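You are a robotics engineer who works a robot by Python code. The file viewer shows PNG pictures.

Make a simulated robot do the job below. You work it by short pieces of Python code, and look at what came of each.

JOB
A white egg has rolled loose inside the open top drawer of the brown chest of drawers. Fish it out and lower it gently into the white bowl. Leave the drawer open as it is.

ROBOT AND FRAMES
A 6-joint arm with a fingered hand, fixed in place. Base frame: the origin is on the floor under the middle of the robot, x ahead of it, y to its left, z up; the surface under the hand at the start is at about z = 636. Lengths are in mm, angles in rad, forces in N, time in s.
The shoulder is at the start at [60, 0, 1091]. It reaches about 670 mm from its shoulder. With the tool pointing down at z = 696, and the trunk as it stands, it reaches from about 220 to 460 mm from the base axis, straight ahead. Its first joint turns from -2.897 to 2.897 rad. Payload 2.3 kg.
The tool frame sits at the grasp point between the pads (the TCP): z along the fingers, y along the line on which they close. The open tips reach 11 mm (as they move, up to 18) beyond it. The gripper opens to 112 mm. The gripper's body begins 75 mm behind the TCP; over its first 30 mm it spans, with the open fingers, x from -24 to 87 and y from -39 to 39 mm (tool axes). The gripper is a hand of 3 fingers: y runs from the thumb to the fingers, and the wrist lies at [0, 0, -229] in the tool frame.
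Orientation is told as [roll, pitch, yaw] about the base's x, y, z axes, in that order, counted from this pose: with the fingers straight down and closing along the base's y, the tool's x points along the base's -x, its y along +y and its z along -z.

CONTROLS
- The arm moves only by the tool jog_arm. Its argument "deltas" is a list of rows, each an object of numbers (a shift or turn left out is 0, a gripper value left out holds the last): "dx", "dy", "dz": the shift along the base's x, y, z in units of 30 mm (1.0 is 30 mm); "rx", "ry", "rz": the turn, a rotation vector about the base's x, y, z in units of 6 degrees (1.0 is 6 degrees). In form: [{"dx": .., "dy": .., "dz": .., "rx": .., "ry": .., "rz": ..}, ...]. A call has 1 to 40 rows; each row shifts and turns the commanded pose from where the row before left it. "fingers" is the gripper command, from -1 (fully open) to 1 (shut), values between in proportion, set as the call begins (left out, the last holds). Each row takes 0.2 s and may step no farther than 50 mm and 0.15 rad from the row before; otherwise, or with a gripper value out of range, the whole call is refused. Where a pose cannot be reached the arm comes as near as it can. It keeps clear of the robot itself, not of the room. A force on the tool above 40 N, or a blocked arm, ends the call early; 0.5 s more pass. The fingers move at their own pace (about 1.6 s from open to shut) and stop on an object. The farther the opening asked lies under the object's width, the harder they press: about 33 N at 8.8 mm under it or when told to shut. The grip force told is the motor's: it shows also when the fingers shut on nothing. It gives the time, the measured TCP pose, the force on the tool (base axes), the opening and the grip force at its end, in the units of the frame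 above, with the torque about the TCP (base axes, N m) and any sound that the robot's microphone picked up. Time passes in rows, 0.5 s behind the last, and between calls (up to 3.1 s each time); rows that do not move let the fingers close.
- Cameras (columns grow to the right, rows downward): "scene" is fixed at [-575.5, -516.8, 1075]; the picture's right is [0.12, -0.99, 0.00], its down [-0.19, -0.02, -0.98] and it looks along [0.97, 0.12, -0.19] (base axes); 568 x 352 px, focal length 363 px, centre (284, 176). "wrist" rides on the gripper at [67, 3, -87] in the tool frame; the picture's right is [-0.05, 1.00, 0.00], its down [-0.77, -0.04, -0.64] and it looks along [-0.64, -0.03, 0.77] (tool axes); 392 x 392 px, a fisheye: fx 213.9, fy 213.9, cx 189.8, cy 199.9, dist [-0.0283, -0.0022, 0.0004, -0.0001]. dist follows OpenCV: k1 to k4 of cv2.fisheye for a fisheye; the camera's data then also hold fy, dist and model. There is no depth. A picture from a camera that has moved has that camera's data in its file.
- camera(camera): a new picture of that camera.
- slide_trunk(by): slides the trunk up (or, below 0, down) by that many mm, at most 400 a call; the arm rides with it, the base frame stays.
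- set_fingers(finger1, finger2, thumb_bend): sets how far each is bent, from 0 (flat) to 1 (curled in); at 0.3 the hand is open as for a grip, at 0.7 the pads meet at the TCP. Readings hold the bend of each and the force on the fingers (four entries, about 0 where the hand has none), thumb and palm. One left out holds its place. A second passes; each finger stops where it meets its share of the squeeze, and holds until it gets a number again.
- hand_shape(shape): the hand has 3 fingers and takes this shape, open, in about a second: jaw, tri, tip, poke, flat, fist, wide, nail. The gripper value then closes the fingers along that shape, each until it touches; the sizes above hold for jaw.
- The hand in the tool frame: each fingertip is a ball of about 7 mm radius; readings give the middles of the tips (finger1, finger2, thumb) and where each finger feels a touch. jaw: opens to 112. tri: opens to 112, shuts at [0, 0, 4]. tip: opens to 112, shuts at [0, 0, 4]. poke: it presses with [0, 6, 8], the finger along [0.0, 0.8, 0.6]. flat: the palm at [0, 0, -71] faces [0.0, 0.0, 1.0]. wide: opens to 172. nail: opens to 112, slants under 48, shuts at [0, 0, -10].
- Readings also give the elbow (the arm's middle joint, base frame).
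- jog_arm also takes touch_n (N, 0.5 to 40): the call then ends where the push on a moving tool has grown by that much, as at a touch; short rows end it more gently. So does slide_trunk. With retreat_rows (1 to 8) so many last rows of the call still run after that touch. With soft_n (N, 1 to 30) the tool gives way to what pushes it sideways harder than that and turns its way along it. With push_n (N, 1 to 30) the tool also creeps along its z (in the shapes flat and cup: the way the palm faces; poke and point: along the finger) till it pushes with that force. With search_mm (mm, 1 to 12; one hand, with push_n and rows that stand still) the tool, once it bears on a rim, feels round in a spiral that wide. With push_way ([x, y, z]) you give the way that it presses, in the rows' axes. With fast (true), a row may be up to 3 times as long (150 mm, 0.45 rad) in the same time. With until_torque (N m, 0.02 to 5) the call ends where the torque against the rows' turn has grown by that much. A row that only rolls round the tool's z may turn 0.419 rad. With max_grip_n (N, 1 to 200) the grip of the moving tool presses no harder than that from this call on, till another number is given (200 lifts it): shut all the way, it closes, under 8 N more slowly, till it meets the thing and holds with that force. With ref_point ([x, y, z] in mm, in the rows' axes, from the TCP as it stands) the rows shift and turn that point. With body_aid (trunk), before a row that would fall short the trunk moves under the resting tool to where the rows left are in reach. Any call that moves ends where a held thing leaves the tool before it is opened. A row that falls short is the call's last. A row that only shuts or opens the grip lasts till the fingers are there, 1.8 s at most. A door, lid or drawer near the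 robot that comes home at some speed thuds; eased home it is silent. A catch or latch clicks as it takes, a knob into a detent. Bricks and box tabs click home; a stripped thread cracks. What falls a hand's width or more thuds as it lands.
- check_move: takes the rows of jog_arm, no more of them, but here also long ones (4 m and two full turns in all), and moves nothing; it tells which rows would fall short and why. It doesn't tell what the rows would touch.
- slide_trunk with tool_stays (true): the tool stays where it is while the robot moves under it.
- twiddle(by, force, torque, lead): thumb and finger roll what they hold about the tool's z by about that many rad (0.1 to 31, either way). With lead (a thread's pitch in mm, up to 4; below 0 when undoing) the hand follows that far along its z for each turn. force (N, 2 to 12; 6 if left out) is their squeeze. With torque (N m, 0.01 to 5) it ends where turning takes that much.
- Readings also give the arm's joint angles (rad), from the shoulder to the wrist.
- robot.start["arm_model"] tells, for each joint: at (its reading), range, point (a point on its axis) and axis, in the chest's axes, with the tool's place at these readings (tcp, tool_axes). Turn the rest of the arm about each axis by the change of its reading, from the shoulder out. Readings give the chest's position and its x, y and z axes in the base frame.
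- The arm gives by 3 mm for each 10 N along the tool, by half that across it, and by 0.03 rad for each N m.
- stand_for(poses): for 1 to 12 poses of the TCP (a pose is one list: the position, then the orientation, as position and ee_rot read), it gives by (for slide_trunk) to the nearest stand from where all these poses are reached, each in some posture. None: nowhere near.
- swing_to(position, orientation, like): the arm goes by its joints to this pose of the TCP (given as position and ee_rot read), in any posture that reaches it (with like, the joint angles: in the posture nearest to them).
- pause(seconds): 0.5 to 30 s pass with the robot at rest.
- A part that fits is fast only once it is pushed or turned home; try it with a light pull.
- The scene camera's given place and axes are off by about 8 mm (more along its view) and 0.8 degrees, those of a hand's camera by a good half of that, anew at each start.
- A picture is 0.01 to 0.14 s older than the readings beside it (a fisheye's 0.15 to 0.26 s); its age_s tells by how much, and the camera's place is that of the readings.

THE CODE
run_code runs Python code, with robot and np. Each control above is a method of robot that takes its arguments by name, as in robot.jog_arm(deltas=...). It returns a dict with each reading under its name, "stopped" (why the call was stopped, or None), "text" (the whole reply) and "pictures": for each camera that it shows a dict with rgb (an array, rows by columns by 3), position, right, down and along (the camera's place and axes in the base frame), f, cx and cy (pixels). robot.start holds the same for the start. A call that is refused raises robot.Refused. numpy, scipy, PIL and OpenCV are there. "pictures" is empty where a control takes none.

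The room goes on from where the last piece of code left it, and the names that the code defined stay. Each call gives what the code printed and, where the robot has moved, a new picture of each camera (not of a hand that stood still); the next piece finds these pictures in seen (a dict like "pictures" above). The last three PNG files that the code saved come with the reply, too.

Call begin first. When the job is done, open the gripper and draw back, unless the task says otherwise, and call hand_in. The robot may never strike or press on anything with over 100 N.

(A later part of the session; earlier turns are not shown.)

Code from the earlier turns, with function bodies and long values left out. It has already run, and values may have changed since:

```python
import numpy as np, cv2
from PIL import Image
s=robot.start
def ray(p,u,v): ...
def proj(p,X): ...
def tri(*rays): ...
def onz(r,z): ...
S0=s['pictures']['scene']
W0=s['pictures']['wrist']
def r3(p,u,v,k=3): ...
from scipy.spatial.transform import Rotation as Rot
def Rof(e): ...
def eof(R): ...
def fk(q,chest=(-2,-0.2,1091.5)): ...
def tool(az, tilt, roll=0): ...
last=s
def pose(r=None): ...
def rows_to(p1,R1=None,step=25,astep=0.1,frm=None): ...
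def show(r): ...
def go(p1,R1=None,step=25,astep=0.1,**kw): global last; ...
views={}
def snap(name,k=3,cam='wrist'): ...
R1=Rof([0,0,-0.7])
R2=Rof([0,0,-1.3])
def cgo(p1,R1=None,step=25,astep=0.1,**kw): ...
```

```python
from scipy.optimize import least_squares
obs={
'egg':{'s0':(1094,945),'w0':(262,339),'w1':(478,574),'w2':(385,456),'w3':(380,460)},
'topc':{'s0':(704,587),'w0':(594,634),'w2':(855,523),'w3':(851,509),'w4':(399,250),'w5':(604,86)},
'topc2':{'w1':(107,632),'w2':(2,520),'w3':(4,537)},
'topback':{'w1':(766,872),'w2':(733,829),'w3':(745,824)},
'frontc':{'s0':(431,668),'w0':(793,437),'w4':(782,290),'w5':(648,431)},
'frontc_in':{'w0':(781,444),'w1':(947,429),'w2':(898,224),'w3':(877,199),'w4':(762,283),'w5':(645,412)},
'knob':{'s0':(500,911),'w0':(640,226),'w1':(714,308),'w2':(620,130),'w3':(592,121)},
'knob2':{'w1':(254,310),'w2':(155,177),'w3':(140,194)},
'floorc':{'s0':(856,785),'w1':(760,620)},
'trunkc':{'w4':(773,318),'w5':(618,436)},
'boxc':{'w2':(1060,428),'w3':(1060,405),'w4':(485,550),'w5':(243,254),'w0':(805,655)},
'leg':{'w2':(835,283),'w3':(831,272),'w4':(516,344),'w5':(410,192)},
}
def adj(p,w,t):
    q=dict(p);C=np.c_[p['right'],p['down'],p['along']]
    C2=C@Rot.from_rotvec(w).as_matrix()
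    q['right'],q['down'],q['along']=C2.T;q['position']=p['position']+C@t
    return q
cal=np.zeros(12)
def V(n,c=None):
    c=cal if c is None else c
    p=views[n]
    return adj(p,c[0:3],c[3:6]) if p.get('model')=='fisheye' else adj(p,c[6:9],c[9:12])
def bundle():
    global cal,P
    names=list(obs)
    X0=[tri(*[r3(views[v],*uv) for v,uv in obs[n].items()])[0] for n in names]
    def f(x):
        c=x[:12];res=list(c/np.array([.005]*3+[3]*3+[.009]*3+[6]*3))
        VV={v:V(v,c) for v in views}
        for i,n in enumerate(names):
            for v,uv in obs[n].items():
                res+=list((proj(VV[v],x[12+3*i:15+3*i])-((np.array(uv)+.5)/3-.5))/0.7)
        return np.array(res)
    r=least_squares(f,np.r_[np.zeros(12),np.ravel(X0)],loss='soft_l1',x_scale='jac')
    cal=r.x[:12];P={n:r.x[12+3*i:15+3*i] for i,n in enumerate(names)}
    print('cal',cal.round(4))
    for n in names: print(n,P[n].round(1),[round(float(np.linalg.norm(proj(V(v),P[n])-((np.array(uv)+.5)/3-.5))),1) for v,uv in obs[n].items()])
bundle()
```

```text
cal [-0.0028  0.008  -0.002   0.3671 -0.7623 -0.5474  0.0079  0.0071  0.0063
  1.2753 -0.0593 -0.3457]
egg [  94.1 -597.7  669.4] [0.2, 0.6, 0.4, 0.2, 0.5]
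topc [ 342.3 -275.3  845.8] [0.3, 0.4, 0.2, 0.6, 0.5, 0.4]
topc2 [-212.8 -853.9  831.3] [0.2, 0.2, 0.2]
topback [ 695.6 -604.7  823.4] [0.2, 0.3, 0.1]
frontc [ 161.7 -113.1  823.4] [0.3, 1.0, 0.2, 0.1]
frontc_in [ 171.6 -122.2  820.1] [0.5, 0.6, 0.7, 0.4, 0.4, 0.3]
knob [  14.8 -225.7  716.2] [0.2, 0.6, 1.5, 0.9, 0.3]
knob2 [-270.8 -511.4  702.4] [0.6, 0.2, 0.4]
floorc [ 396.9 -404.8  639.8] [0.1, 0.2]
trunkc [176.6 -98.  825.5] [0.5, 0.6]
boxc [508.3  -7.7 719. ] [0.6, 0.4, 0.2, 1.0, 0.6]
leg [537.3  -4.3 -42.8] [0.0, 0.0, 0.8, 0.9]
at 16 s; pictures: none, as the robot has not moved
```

```python
def ony(r,y):
    o,d=r; return (o+d*(y-o[1])/d[1]).round(1)
for y in (-90,-100,-110,-120):
    print('y',y)
    print(' s0 stripe',[ony(r3(V('s0'),*a),y) for a in [(168,785),(420,640)]],' lower edge',[ony(r3(V('s0'),*a),y) for a in [(180,862),(410,695)]])
    print(' w0 stripe',[ony(r3(V('w0'),*a),y) for a in [(840,97),(828,400)]],' lower edge',[ony(r3(V('w0'),*a),y) for a in [(822,150),(812,420)]])
    print(' w1 stripe',[ony(r3(V('w1'),*a),y) for a in [(783,112),(940,340)]],' lower edge',[ony(r3(V('w1'),*a),y) for a in [(790,135),(950,380)]])
    print(' w4 stripe',[ony(r3(V('w4'),*a),y) for a in [(1080,175),(815,300)]],' lower edge',[ony(r3(V('w4'),*a),y) for a in [(1000,190),(800,297)]])
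    print(' w5 stripe',[ony(r3(V('w5'),*a),y) for a in [(650,460),(840,615)]],' lower edge',[ony(r3(V('w5'),*a),y) for a in [(660,455),(800,572)]])
for z in (820,850,880,910):
    print(z,onz(r3(V('w5'),618,436),z),onz(r3(V('w5'),402,712),z),onz(r3(V('w4'),773,318),z))
```

```text
y -90
 s0 stripe [array([-77.1, -90. , 834.4]), array([189.4, -90. , 835.9])]  lower edge [array([-75.8, -90. , 789.3]), array([168.5, -90. , 798.6])]
 w0 stripe [array([-111. ,  -90. ,  802.4]), array([129.5, -90. , 823.8])]  lower edge [array([-66.9, -90. , 767.8]), array([159.1, -90. , 796.7])]
 w1 stripe [array([-97.9, -90. , 784.6]), array([107.6, -90. , 806.2])]  lower edge [array([-77.5, -90. , 761. ]), array([160.8, -90. , 780.9])]
 w4 stripe [array([-133.8,  -90. ,  811.8]), array([141.1, -90. , 810.1])]  lower edge [array([-67.2, -90. , 772.6]), array([146.3, -90. , 790.7])]
 w5 stripe [array([134.6, -90. , 800.8]), array([-139.2,  -90. ,  783.1])]  lower edge [array([118.9, -90. , 771.7]), array([-75.4, -90. , 765.6])]
y -100
 s0 stripe [array([ -88.8, -100. ,  840. ]), array([ 171.5, -100. ,  841.5])]  lower edge [array([ -87.4, -100. ,  795.9]), array([ 151.1, -100. ,  805.1])]
 w0 stripe [array([-107.6, -100. ,  826.3]), array([ 120.5, -100. ,  846.5])]  lower edge [array([ -65.8, -100. ,  793.5]), array([ 148.6, -100. ,  820.9])]
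 w1 stripe [array([-102. , -100. ,  816.3]), array([  89.1, -100. ,  836.4])]  lower edge [array([ -83. , -100. ,  794.3]), array([ 138.6, -100. ,  812.8])]
 w4 stripe [array([-111.8, -100. ,  837.3]), array([ 146.5, -100. ,  835.8])]  lower edge [array([ -49.2, -100. ,  800.6]), array([ 151.4, -100. ,  817.6])]
 w5 stripe [array([ 149. , -100. ,  834.1]), array([-104.1, -100. ,  817.7])]  lower edge [array([ 134.5, -100. ,  807.1]), array([ -45.1, -100. ,  801.5])]
y -110
 s0 stripe [array([-100.4, -110. ,  845.6]), array([ 153.6, -110. ,  847. ])]  lower edge [array([ -99.1, -110. ,  802.6]), array([ 133.7, -110. ,  811.6])]
 w0 stripe [array([-104.2, -110. ,  850.2]), array([ 111.5, -110. ,  869.3])]  lower edge [array([ -64.7, -110. ,  819.1]), array([ 138. , -110. ,  845.1])]
 w1 stripe [array([-106.1, -110. ,  847.9]), array([  70.6, -110. ,  866.5])]  lower edge [array([ -88.6, -110. ,  827.6]), array([ 116.4, -110. ,  844.7])]
 w4 stripe [array([ -89.8, -110. ,  862.9]), array([ 151.9, -110. ,  861.4])]  lower edge [array([ -31.2, -110. ,  828.5]), array([ 156.5, -110. ,  844.4])]
 w5 stripe [array([ 163.4, -110. ,  867.4]), array([ -69.1, -110. ,  852.3])]  lower edge [array([ 150.1, -110. ,  842.6]), array([ -14.9, -110. ,  837.5])]
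y -120
 s0 stripe [array([-112.1, -120. ,  851.3]), array([ 135.8, -120. ,  852.6])]  lower edge [array([-110.8, -120. ,  809.3]), array([ 116.4, -120. ,  818. ])]
 w0 stripe [array([-100.9, -120. ,  874.1]), array([ 102.4, -120. ,  892.1])]  lower edge [array([ -63.5, -120. ,  844.8]), array([ 127.4, -120. ,  869.3])]
 w1 stripe [array([-110.2, -120. ,  879.6]), array([  52.1, -120. ,  896.7])]  lower edge [array([ -94.1, -120. ,  860.9]), array([  94.2, -120. ,  876.6])]
 w4 stripe [array([ -67.8, -120. ,  888.4]), array([ 157.3, -120. ,  887.1])]  lower edge [array([ -13.3, -120. ,  856.4]), array([ 161.6, -120. ,  871.2])]
 w5 stripe [array([ 177.8, -120. ,  900.6]), array([ -34. , -120. ,  886.9])]  lower edge [array([ 165.6, -120. ,  878.1]), array([  15.4, -120. ,  873.4])]
820 [173.9 -95.1 820. ] [143.  270.1 820. ] [176.2 -96.9 820. ]
850 [ 184.7 -104.2  850. ] [156. 235. 850.] [ 180.1 -108.4  850. ]
880 [ 195.4 -113.2  880. ] [168.9 199.9 880. ] [ 184.  -119.9  880. ]
910 [ 206.2 -122.3  910. ] [181.9 164.8 910. ] [ 188.  -131.3  910. ]
at 16 s; pictures: none, as the robot has not moved
```

```python
cgo([280,-104,1080],Rof([0,0,3.1])); snap('w6')
print(views['w6']['position'])
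p=views['w6'];Image.fromarray(p['rgb'][100:260,110:270]).resize((1120,1120),Image.BICUBIC).save('w6z.png')
```

```text
{'t': 18.2, 'stopped': None, 'position': [279.5, -105.4, 1077.5], 'ee_rot': [0.006, -0.004, 3.098], 'wrist_force': [-0.2, 0.6, 0.5], 'grip_width': 112.2, 'grip_force': 0.0, 'joint angles': [0.445, 0.009, 0.0, 1.761, -0.499, 1.644, 0.677], 'elbow': [91.1, -13.9, 1317.1], 'chest position': [-1.6, 0.6, 1091.3]}
[ 347.  -110.6 1164.9]
at 19 s; pictures: scene, wrist, w6.png, w6z.png
```

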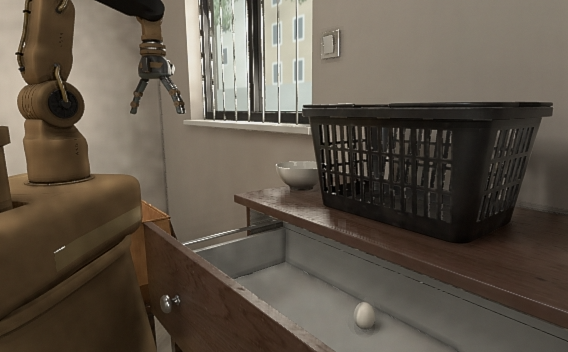

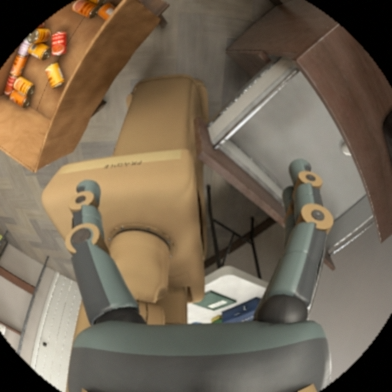

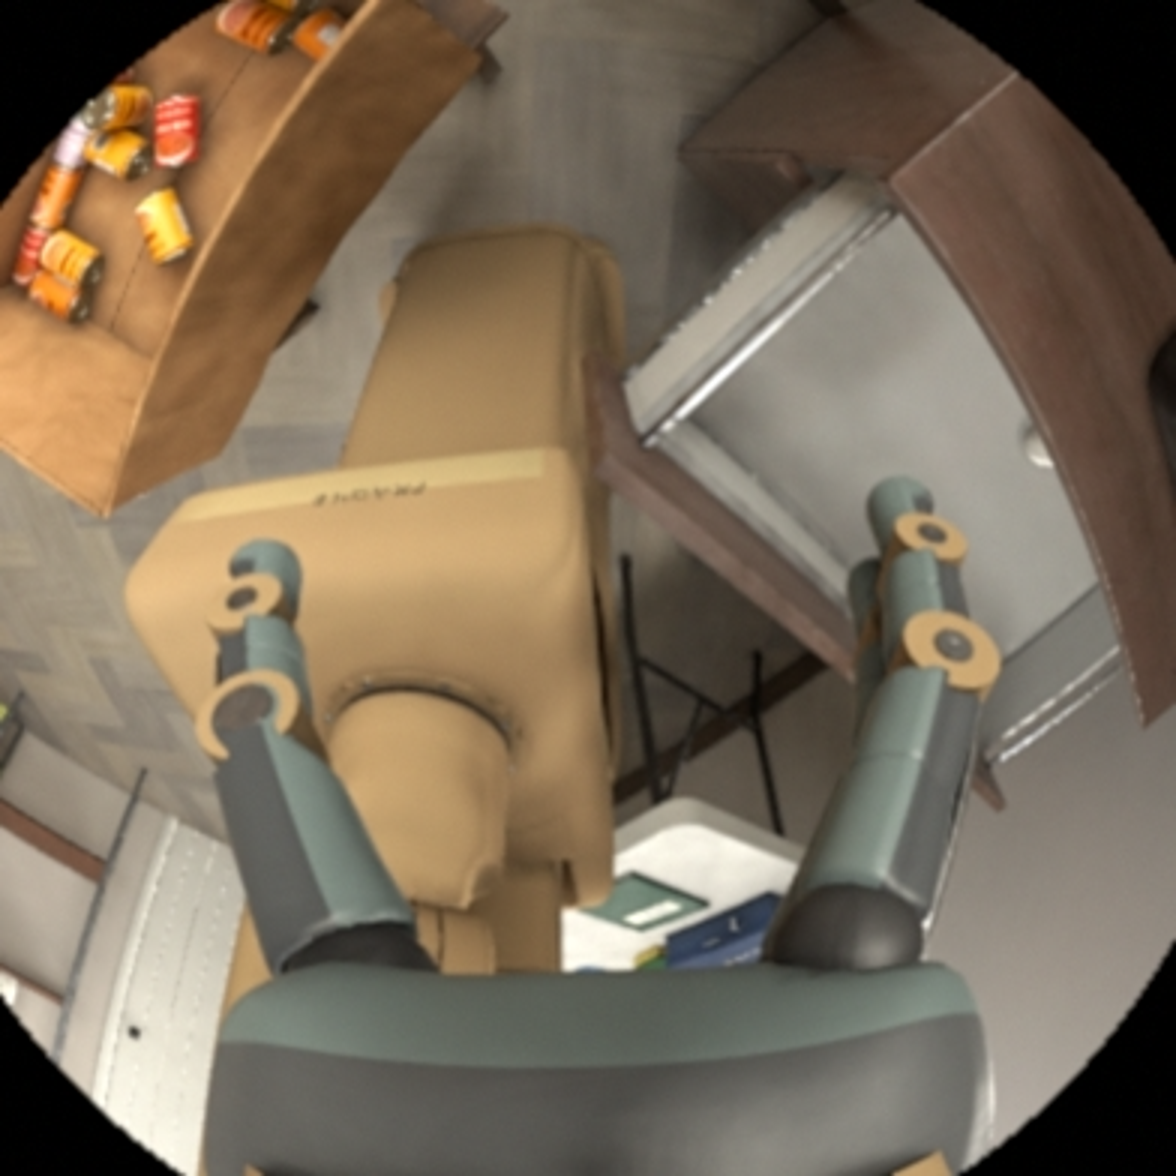

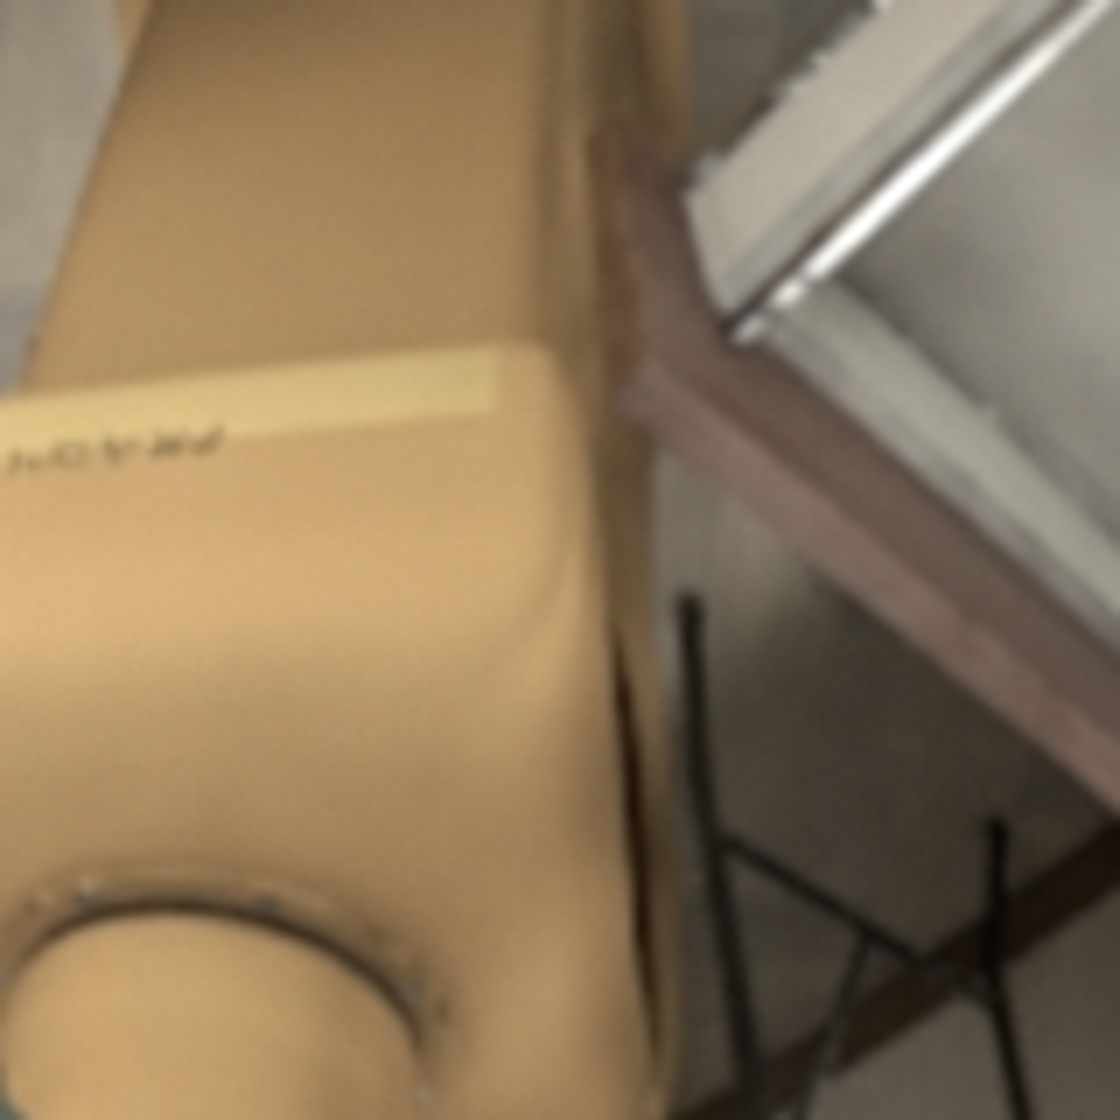

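```python
obs['topc']['w6']=(890,183);obs['frontc']['w6']=(598,474);obs['boxc']['w6']=(150,362)
del obs['trunkc'];del obs['boxc']['w6']
bundle()
cgo([270,-220,1130],Rof([0,0,2.2]))
cgo([150,-330,1130],tool(-75,10,180))
cgo([20,-420,1080],tool(-95,25,180))
snap('w7');snap('s1',cam='scene')
```

```text
cal [-0.0033  0.0085 -0.0013 -0.4214 -1.065  -0.7502  0.0076  0.0077  0.0076
  1.2841 -0.3862 -0.0355]
egg [  93.7 -597.7  669.5] [0.2, 0.6, 0.4, 0.2, 0.5]
topc [ 342.6 -275.7  845.6] [0.3, 0.4, 0.3, 0.5, 0.5, 0.5, 0.2]
topc2 [-213.4 -854.   831.1] [0.2, 0.2, 0.2]
topback [ 694.2 -604.7  824.4] [0.2, 0.3, 0.1]
frontc [ 161.9 -113.9  824. ] [0.4, 0.8, 0.3, 0.4, 0.6]
frontc_in [ 171.7 -122.1  819.4] [0.5, 0.6, 0.7, 0.3, 0.4, 0.4]
knob [  14.6 -226.1  716.9] [0.2, 0.6, 1.6, 0.9, 0.2]
knob2 [-271.1 -511.5  702.1] [0.6, 0.2, 0.4]
floorc [ 396.9 -405.2  639.8] [0.2, 0.2]
boxc [508.8  -7.7 718.7] [0.6, 0.4, 0.2, 1.0, 0.6]
leg [536.4  -5.  -39. ] [0.0, 0.0, 0.7, 0.9]
{'t': 20.9, 'stopped': None, 'position': [272.0, -218.9, 1132.3], 'ee_rot': [-0.004, -0.003, 2.2], 'wrist_force': [-0.5, 0.7, -0.1], 'grip_width': 112.2, 'grip_force': 0.1, 'joint angles': [0.806, 0.33, 0.0, 1.084, -0.74, 2.147, 0.96], 'elbow': [131.5, -73.3, 1295.7], 'chest position': [-1.4, -0.0, 1091.3]}
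{'t': 23.4, 'stopped': None, 'position': [150.2, -329.9, 1130.1], 'ee_rot': [0.0, 0.183, 1.834], 'wrist_force': [-0.1, 1.2, -0.7], 'grip_width': 112.2, 'grip_force': 0.1, 'joint angles': [1.299, 0.293, 0.0, 1.168, -0.571, 1.81, 1.012], 'elbow': [88.2, -91.9, 1300.4], 'chest position': [-1.8, -0.0, 1091.3]}
{'t': 25.4, 'stopped': None, 'position': [19.3, -420.3, 1079.5], 'ee_rot': [-0.002, 0.432, 1.477], 'wrist_force': [0.2, -0.4, 0.6], 'grip_width': 112.2, 'grip_force': 0.0, 'joint angles': [1.665, 0.38, 0.0, 1.358, -0.307, 1.138, 1.258], 'elbow': [47.6, -113.5, 1292.8], 'chest position': [-2.1, -0.2, 1091.3]}
at 26 s; pictures: scene, wrist, w7.png, s1.png
```

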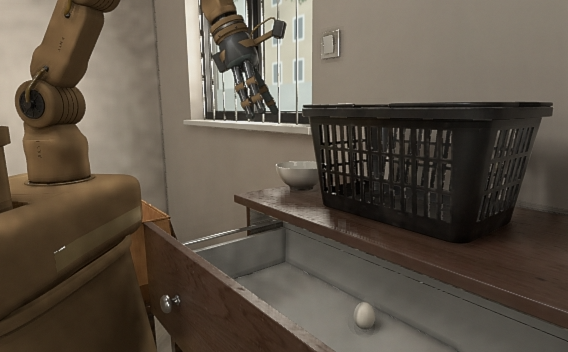

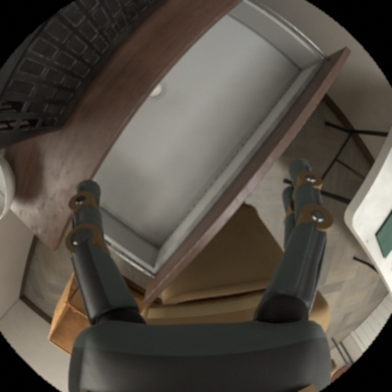

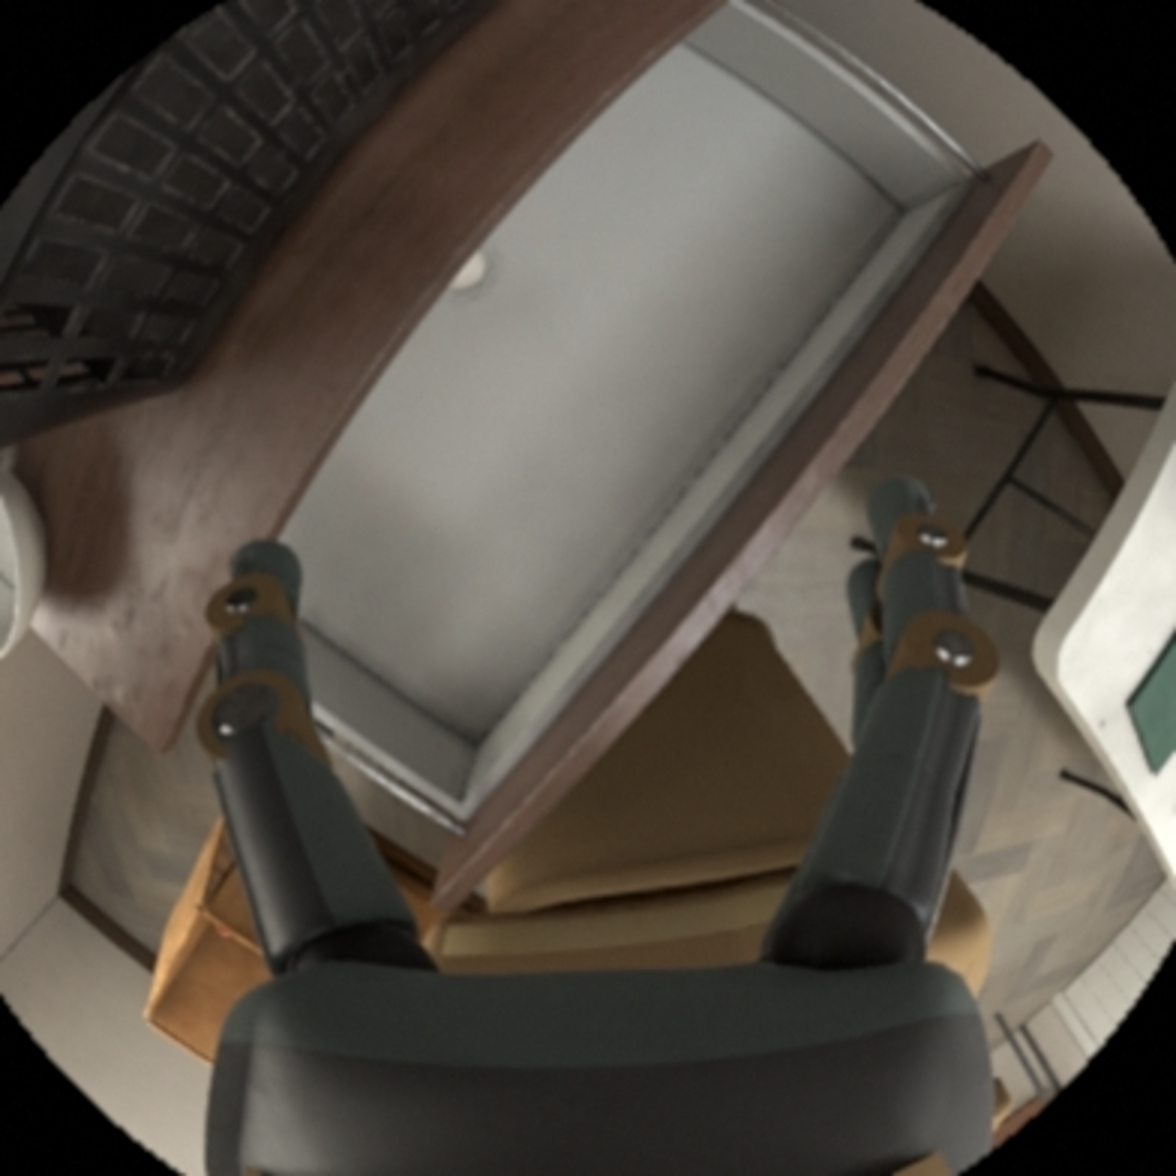

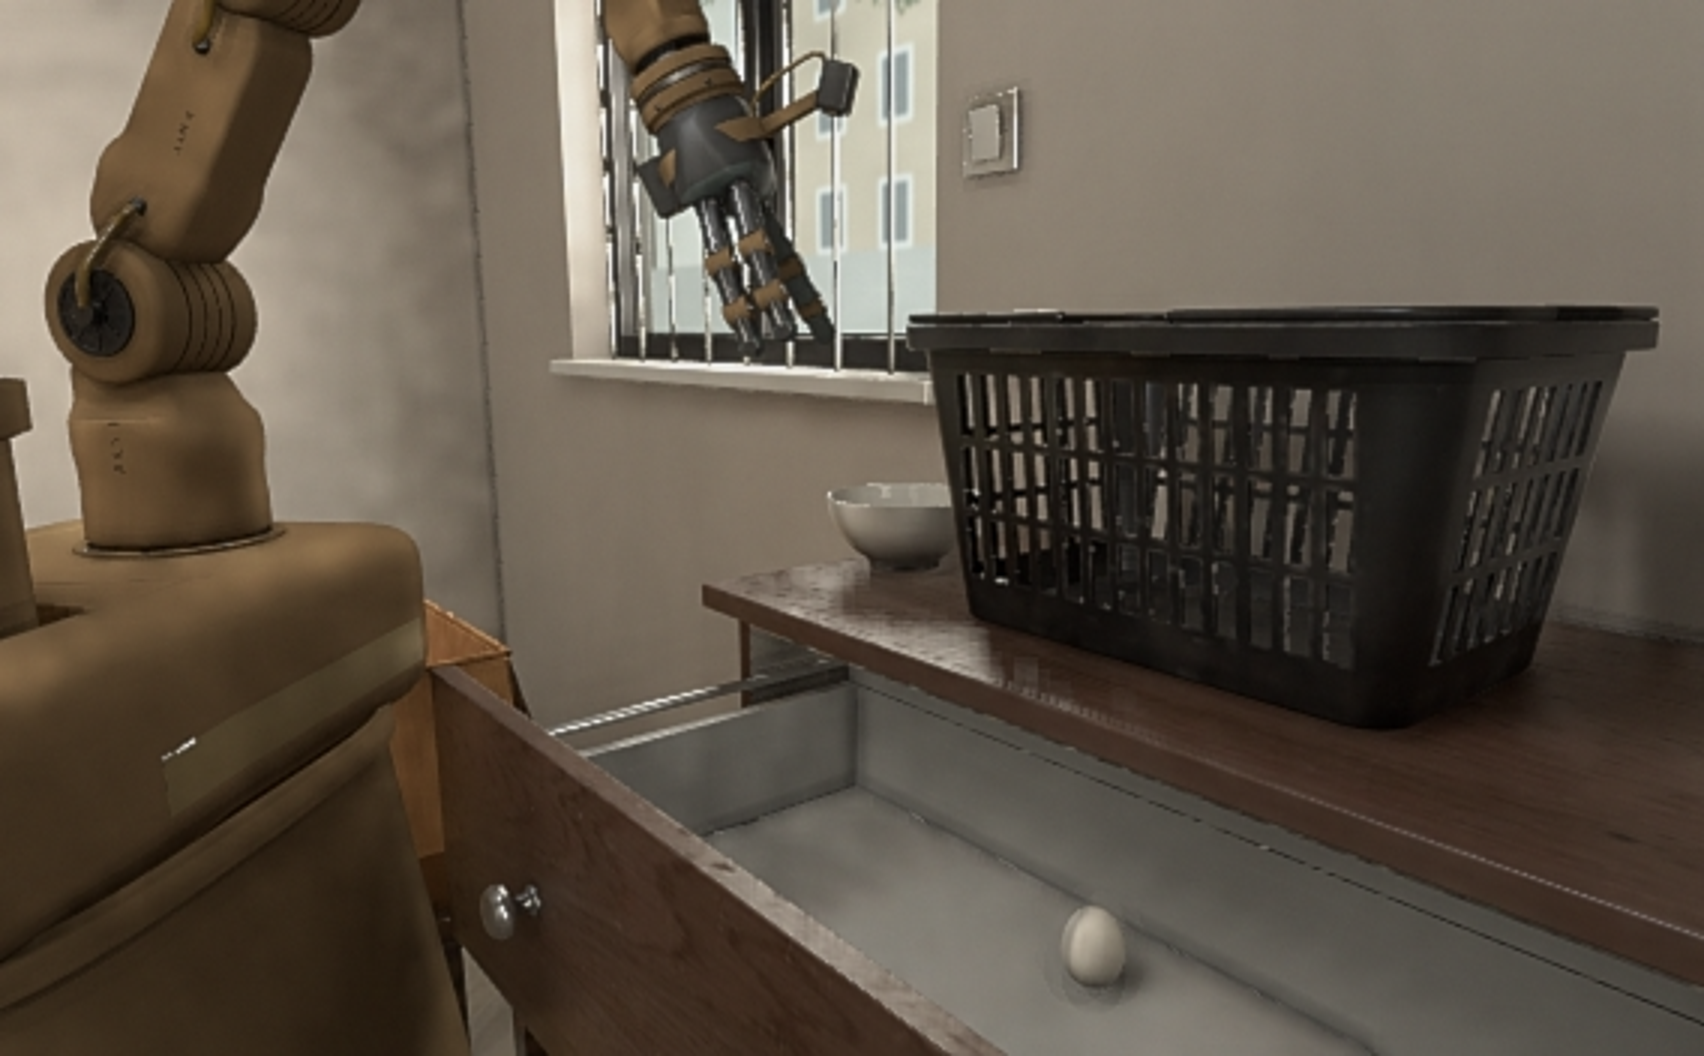

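```python
obs['topc']['w7']=(164,751)
obs['frontc']['w7']=(441,911)
obs['frontc2']={'w7':(1052,154),'w6':(1004,806),'w1':(47,408)}
obs['frontc2_in']={'w7':(1038,140),'w1':(52,419)}
obs['floorF1']={'w7':(478,745),'w4':(706,200),'w2':(757,208)}
del obs['floorF1']['w2']; del obs['floorF1']
obs['floorF2']={'w7':(903,211),'w5':(1148,357)}
bundle()
rim={'w2':[(668,760),(680,730),(710,706),(750,693),(790,695),(820,708),(835,732),(820,762),(790,785),(750,798),(710,798),(680,785)],
'w3':[(669,750),(685,715),(720,690),(760,678),(800,682),(828,698),(839,722),(825,755),(790,780),(750,792),(710,792),(680,775)],
'w0':[(338,745),(350,724),(385,709),(430,713),(470,735),(492,768),(475,793),(430,803),(385,795),(352,773)],
'w4':[(125,80),(160,115),(172,170),(160,230),(125,290),(80,310),(35,290),(8,250)],
's0':[(827,493),(860,485),(900,483),(940,485),(860,502),(900,505),(940,506)]}
def frim(x):
    res=[]
    for v,pts in rim.items():
        VV=V(v);a=np.linspace(0,2*np.pi,360)
        C=np.array([proj(VV,[x[0]+x[3]*np.cos(t),x[1]+x[3]*np.sin(t),x[2]]) for t in a])
        for uv in pts: res.append(np.linalg.norm(C-((np.array(uv)+.5)/3-.5),axis=1).min())
    return np.array(res)
r=least_squares(frim,[419,-442,915,65],diff_step=1e-3);bowl=r.x;print(bowl,np.abs(r.fun).mean())
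```

```text
cal [-0.0048  0.0047 -0.003   0.9197 -0.7225 -2.9488  0.0071  0.0087  0.0058
  1.1491 -1.6524 -1.4169]
egg [  93.  -599.2  670.9] [0.1, 0.7, 0.4, 0.2, 0.4]
topc [ 343.3 -276.5  845.6] [0.1, 0.6, 0.5, 0.3, 0.4, 0.6, 0.2, 0.9]
topc2 [-214.6 -853.7  835.6] [0.2, 0.2, 0.2]
topback [ 694.5 -605.9  825.8] [0.2, 0.3, 0.1]
frontc [ 162.1 -114.1  824.2] [0.4, 0.8, 0.4, 0.7, 0.5, 0.9]
frontc_in [ 171.7 -122.   819.8] [0.6, 0.7, 0.7, 0.4, 0.5, 0.5]
knob [  14.1 -226.6  717.3] [0.3, 0.5, 1.6, 0.9, 0.1]
knob2 [-272.1 -511.5  705.6] [0.6, 0.2, 0.4]
floorc [ 396.7 -406.6  640.5] [0.2, 0.2]
boxc [513.1  -5.7 714.3] [0.5, 0.4, 0.1, 0.5, 0.9]
leg [ 5.496e+02 -4.000e-01 -7.590e+01] [0.2, 0.1, 0.6, 1.9]
frontc2 [-377.4 -653.9  823.8] [0.6, 2.8, 0.1]
frontc2_in [-369.8 -664.9  820.1] [0.1, 0.1]
floorF2 [-339.9 -653.9  615.9] [0.2, 0.3]
[ 439.38134057 -451.25540525  915.5378179    75.21232187] 0.6401822533962775
at 26 s; pictures: none, as the robot has not moved
```

```python
ref=views['s1']['rgb'].astype(np.float32).mean(2)
def shift(rgb,box):
    x0,y0,x1,y1=box
    a=ref[y0:y1,x0:x1].copy();b=rgb.astype(np.float32).mean(2)[y0:y1,x0:x1].copy()
    try:
        W=np.eye(2,3,dtype=np.float32)
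        cc,W=cv2.findTransformECC(a,b,W,cv2.MOTION_TRANSLATION,(3,50,1e-5))
        return W[:,2].round(2)
    except Exception as e: return None
def watch():
    p=robot.camera(camera='scene')['pictures']['scene']
    return dict(knob=shift(p['rgb'],(158,290,186,318)),egg=shift(p['rgb'],(348,296,382,334)),basket=shift(p['rgb'],(480,95,560,160)),bowl=shift(p['rgb'],(270,155,312,194)))
for i in range(4):
    last=robot.slide_trunk(by=-25)
    w=watch()
    print(last['stopped'],last['chest position'],last['chest axes'][2],last['position'],w)
    if last['stopped'] or w['knob'] is None or np.abs(w['knob']).max()>0.4: break
```

```text
None [-2.1, 1.3, 1067.8] [-0.0013, 0.0001, 1.0] [18.6, -420.3, 1054.3] {'knob': array([-0.01,  0.01], dtype=float32), 'egg': array([-0.14,  0.01], dtype=float32), 'basket': array([-0.02,  0.01], dtype=float32), 'bowl': array([0.08, 0.08], dtype=float32)}
None [-1.3, 0.9, 1042.6] [-0.0013, 0.0001, 1.0] [18.8, -419.8, 1030.3] {'knob': array([-0.04, -0.02], dtype=float32), 'egg': array([-0.04,  0.24], dtype=float32), 'basket': array([0.  , 0.01], dtype=float32), 'bowl': array([ 0.03, -0.02], dtype=float32)}
None [-1.4, -0.2, 1018.2] [-0.0013, 0.0001, 1.0] [19.9, -421.1, 1004.2] {'knob': array([-0.04, -0.05], dtype=float32), 'egg': array([-0.03,  0.27], dtype=float32), 'basket': array([-0.01,  0.  ], dtype=float32), 'bowl': array([-0.  , -0.03], dtype=float32)}
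None [-1.4, -0.2, 993.2] [-0.0013, 0.0001, 1.0] [19.1, -420.3, 979.2] {'knob': array([-0.12, -0.06], dtype=float32), 'egg': array([0.04, 0.29], dtype=float32), 'basket': array([0.01, 0.  ], dtype=float32), 'bowl': array([4.45, 0.3 ], dtype=float32)}
at 30 s; pictures: scene, wrist
```

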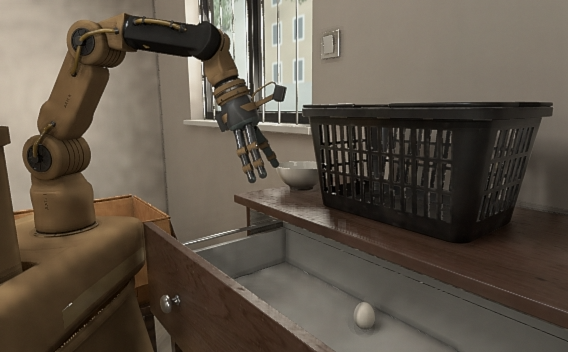

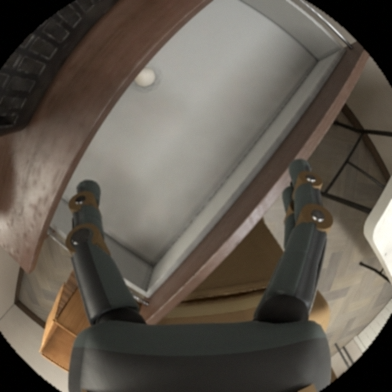

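```python
from PIL import ImageDraw
snap('w8');snap('s2',cam='scene')
q=last['joint angles'];tcp,Rt,pts=fk(q,last['chest position']);print(tcp,last['position'],pts.round(),last['elbow'])
def overlay(name,items,box,k=5,out='ov.png'):
    p=views[name];x0,y0,x1,y1=box
    im=Image.fromarray(p['rgb'][y0:y1,x0:x1]);im=im.point(lambda v:int(255*(v/255)**0.65)).resize(((x1-x0)*k,(y1-y0)*k),Image.BICUBIC);d=ImageDraw.Draw(im)
    VV=V(name)
    for pl,col in items:
        uv=[tuple((proj(VV,X)-[x0,y0]+.5)*k) for X in pl]
        if len(uv)>1:d.line(uv,fill=col,width=1)
        else: d.ellipse([uv[0][0]-3,uv[0][1]-3,uv[0][0]+3,uv[0][1]+3],outline=col)
    im.save(out)
def circ(c,r,a,b): return [c+r*(np.cos(t)*np.array(a)+np.sin(t)*np.array(b)) for t in np.linspace(0,2*np.pi,40)]
it=[([pts[1],pts[3],pts[5],tcp],'red')]
for c in (pts[1],pts[3],pts[5],(pts[1]+pts[3])/2,(pts[3]+pts[5])/2): it.append((circ(c,40,[0,1,0],[0,0,1]),'lime'))
for f in last['fingertips']: it.append(([np.array(last['position'])+Rof(last['ee_rot'])@f],'cyan'))
overlay('s2',it,(0,0,310,250))
```

```text
[  20.67108736 -420.47024588  979.58135973] [19.1, -420.3, 979.2] [[  60.   -0.  852.]
 [  60.   -0.  993.]
 [  58.  -26. 1057.]
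 [  50. -113. 1195.]
 [  43. -184. 1212.]
 [  30. -325. 1187.]
 [  27. -354. 1124.]] [49.8, -114.0, 1195.8]
at 31 s; pictures: scene, wrist, w8.png, s2.png, ov.png
```

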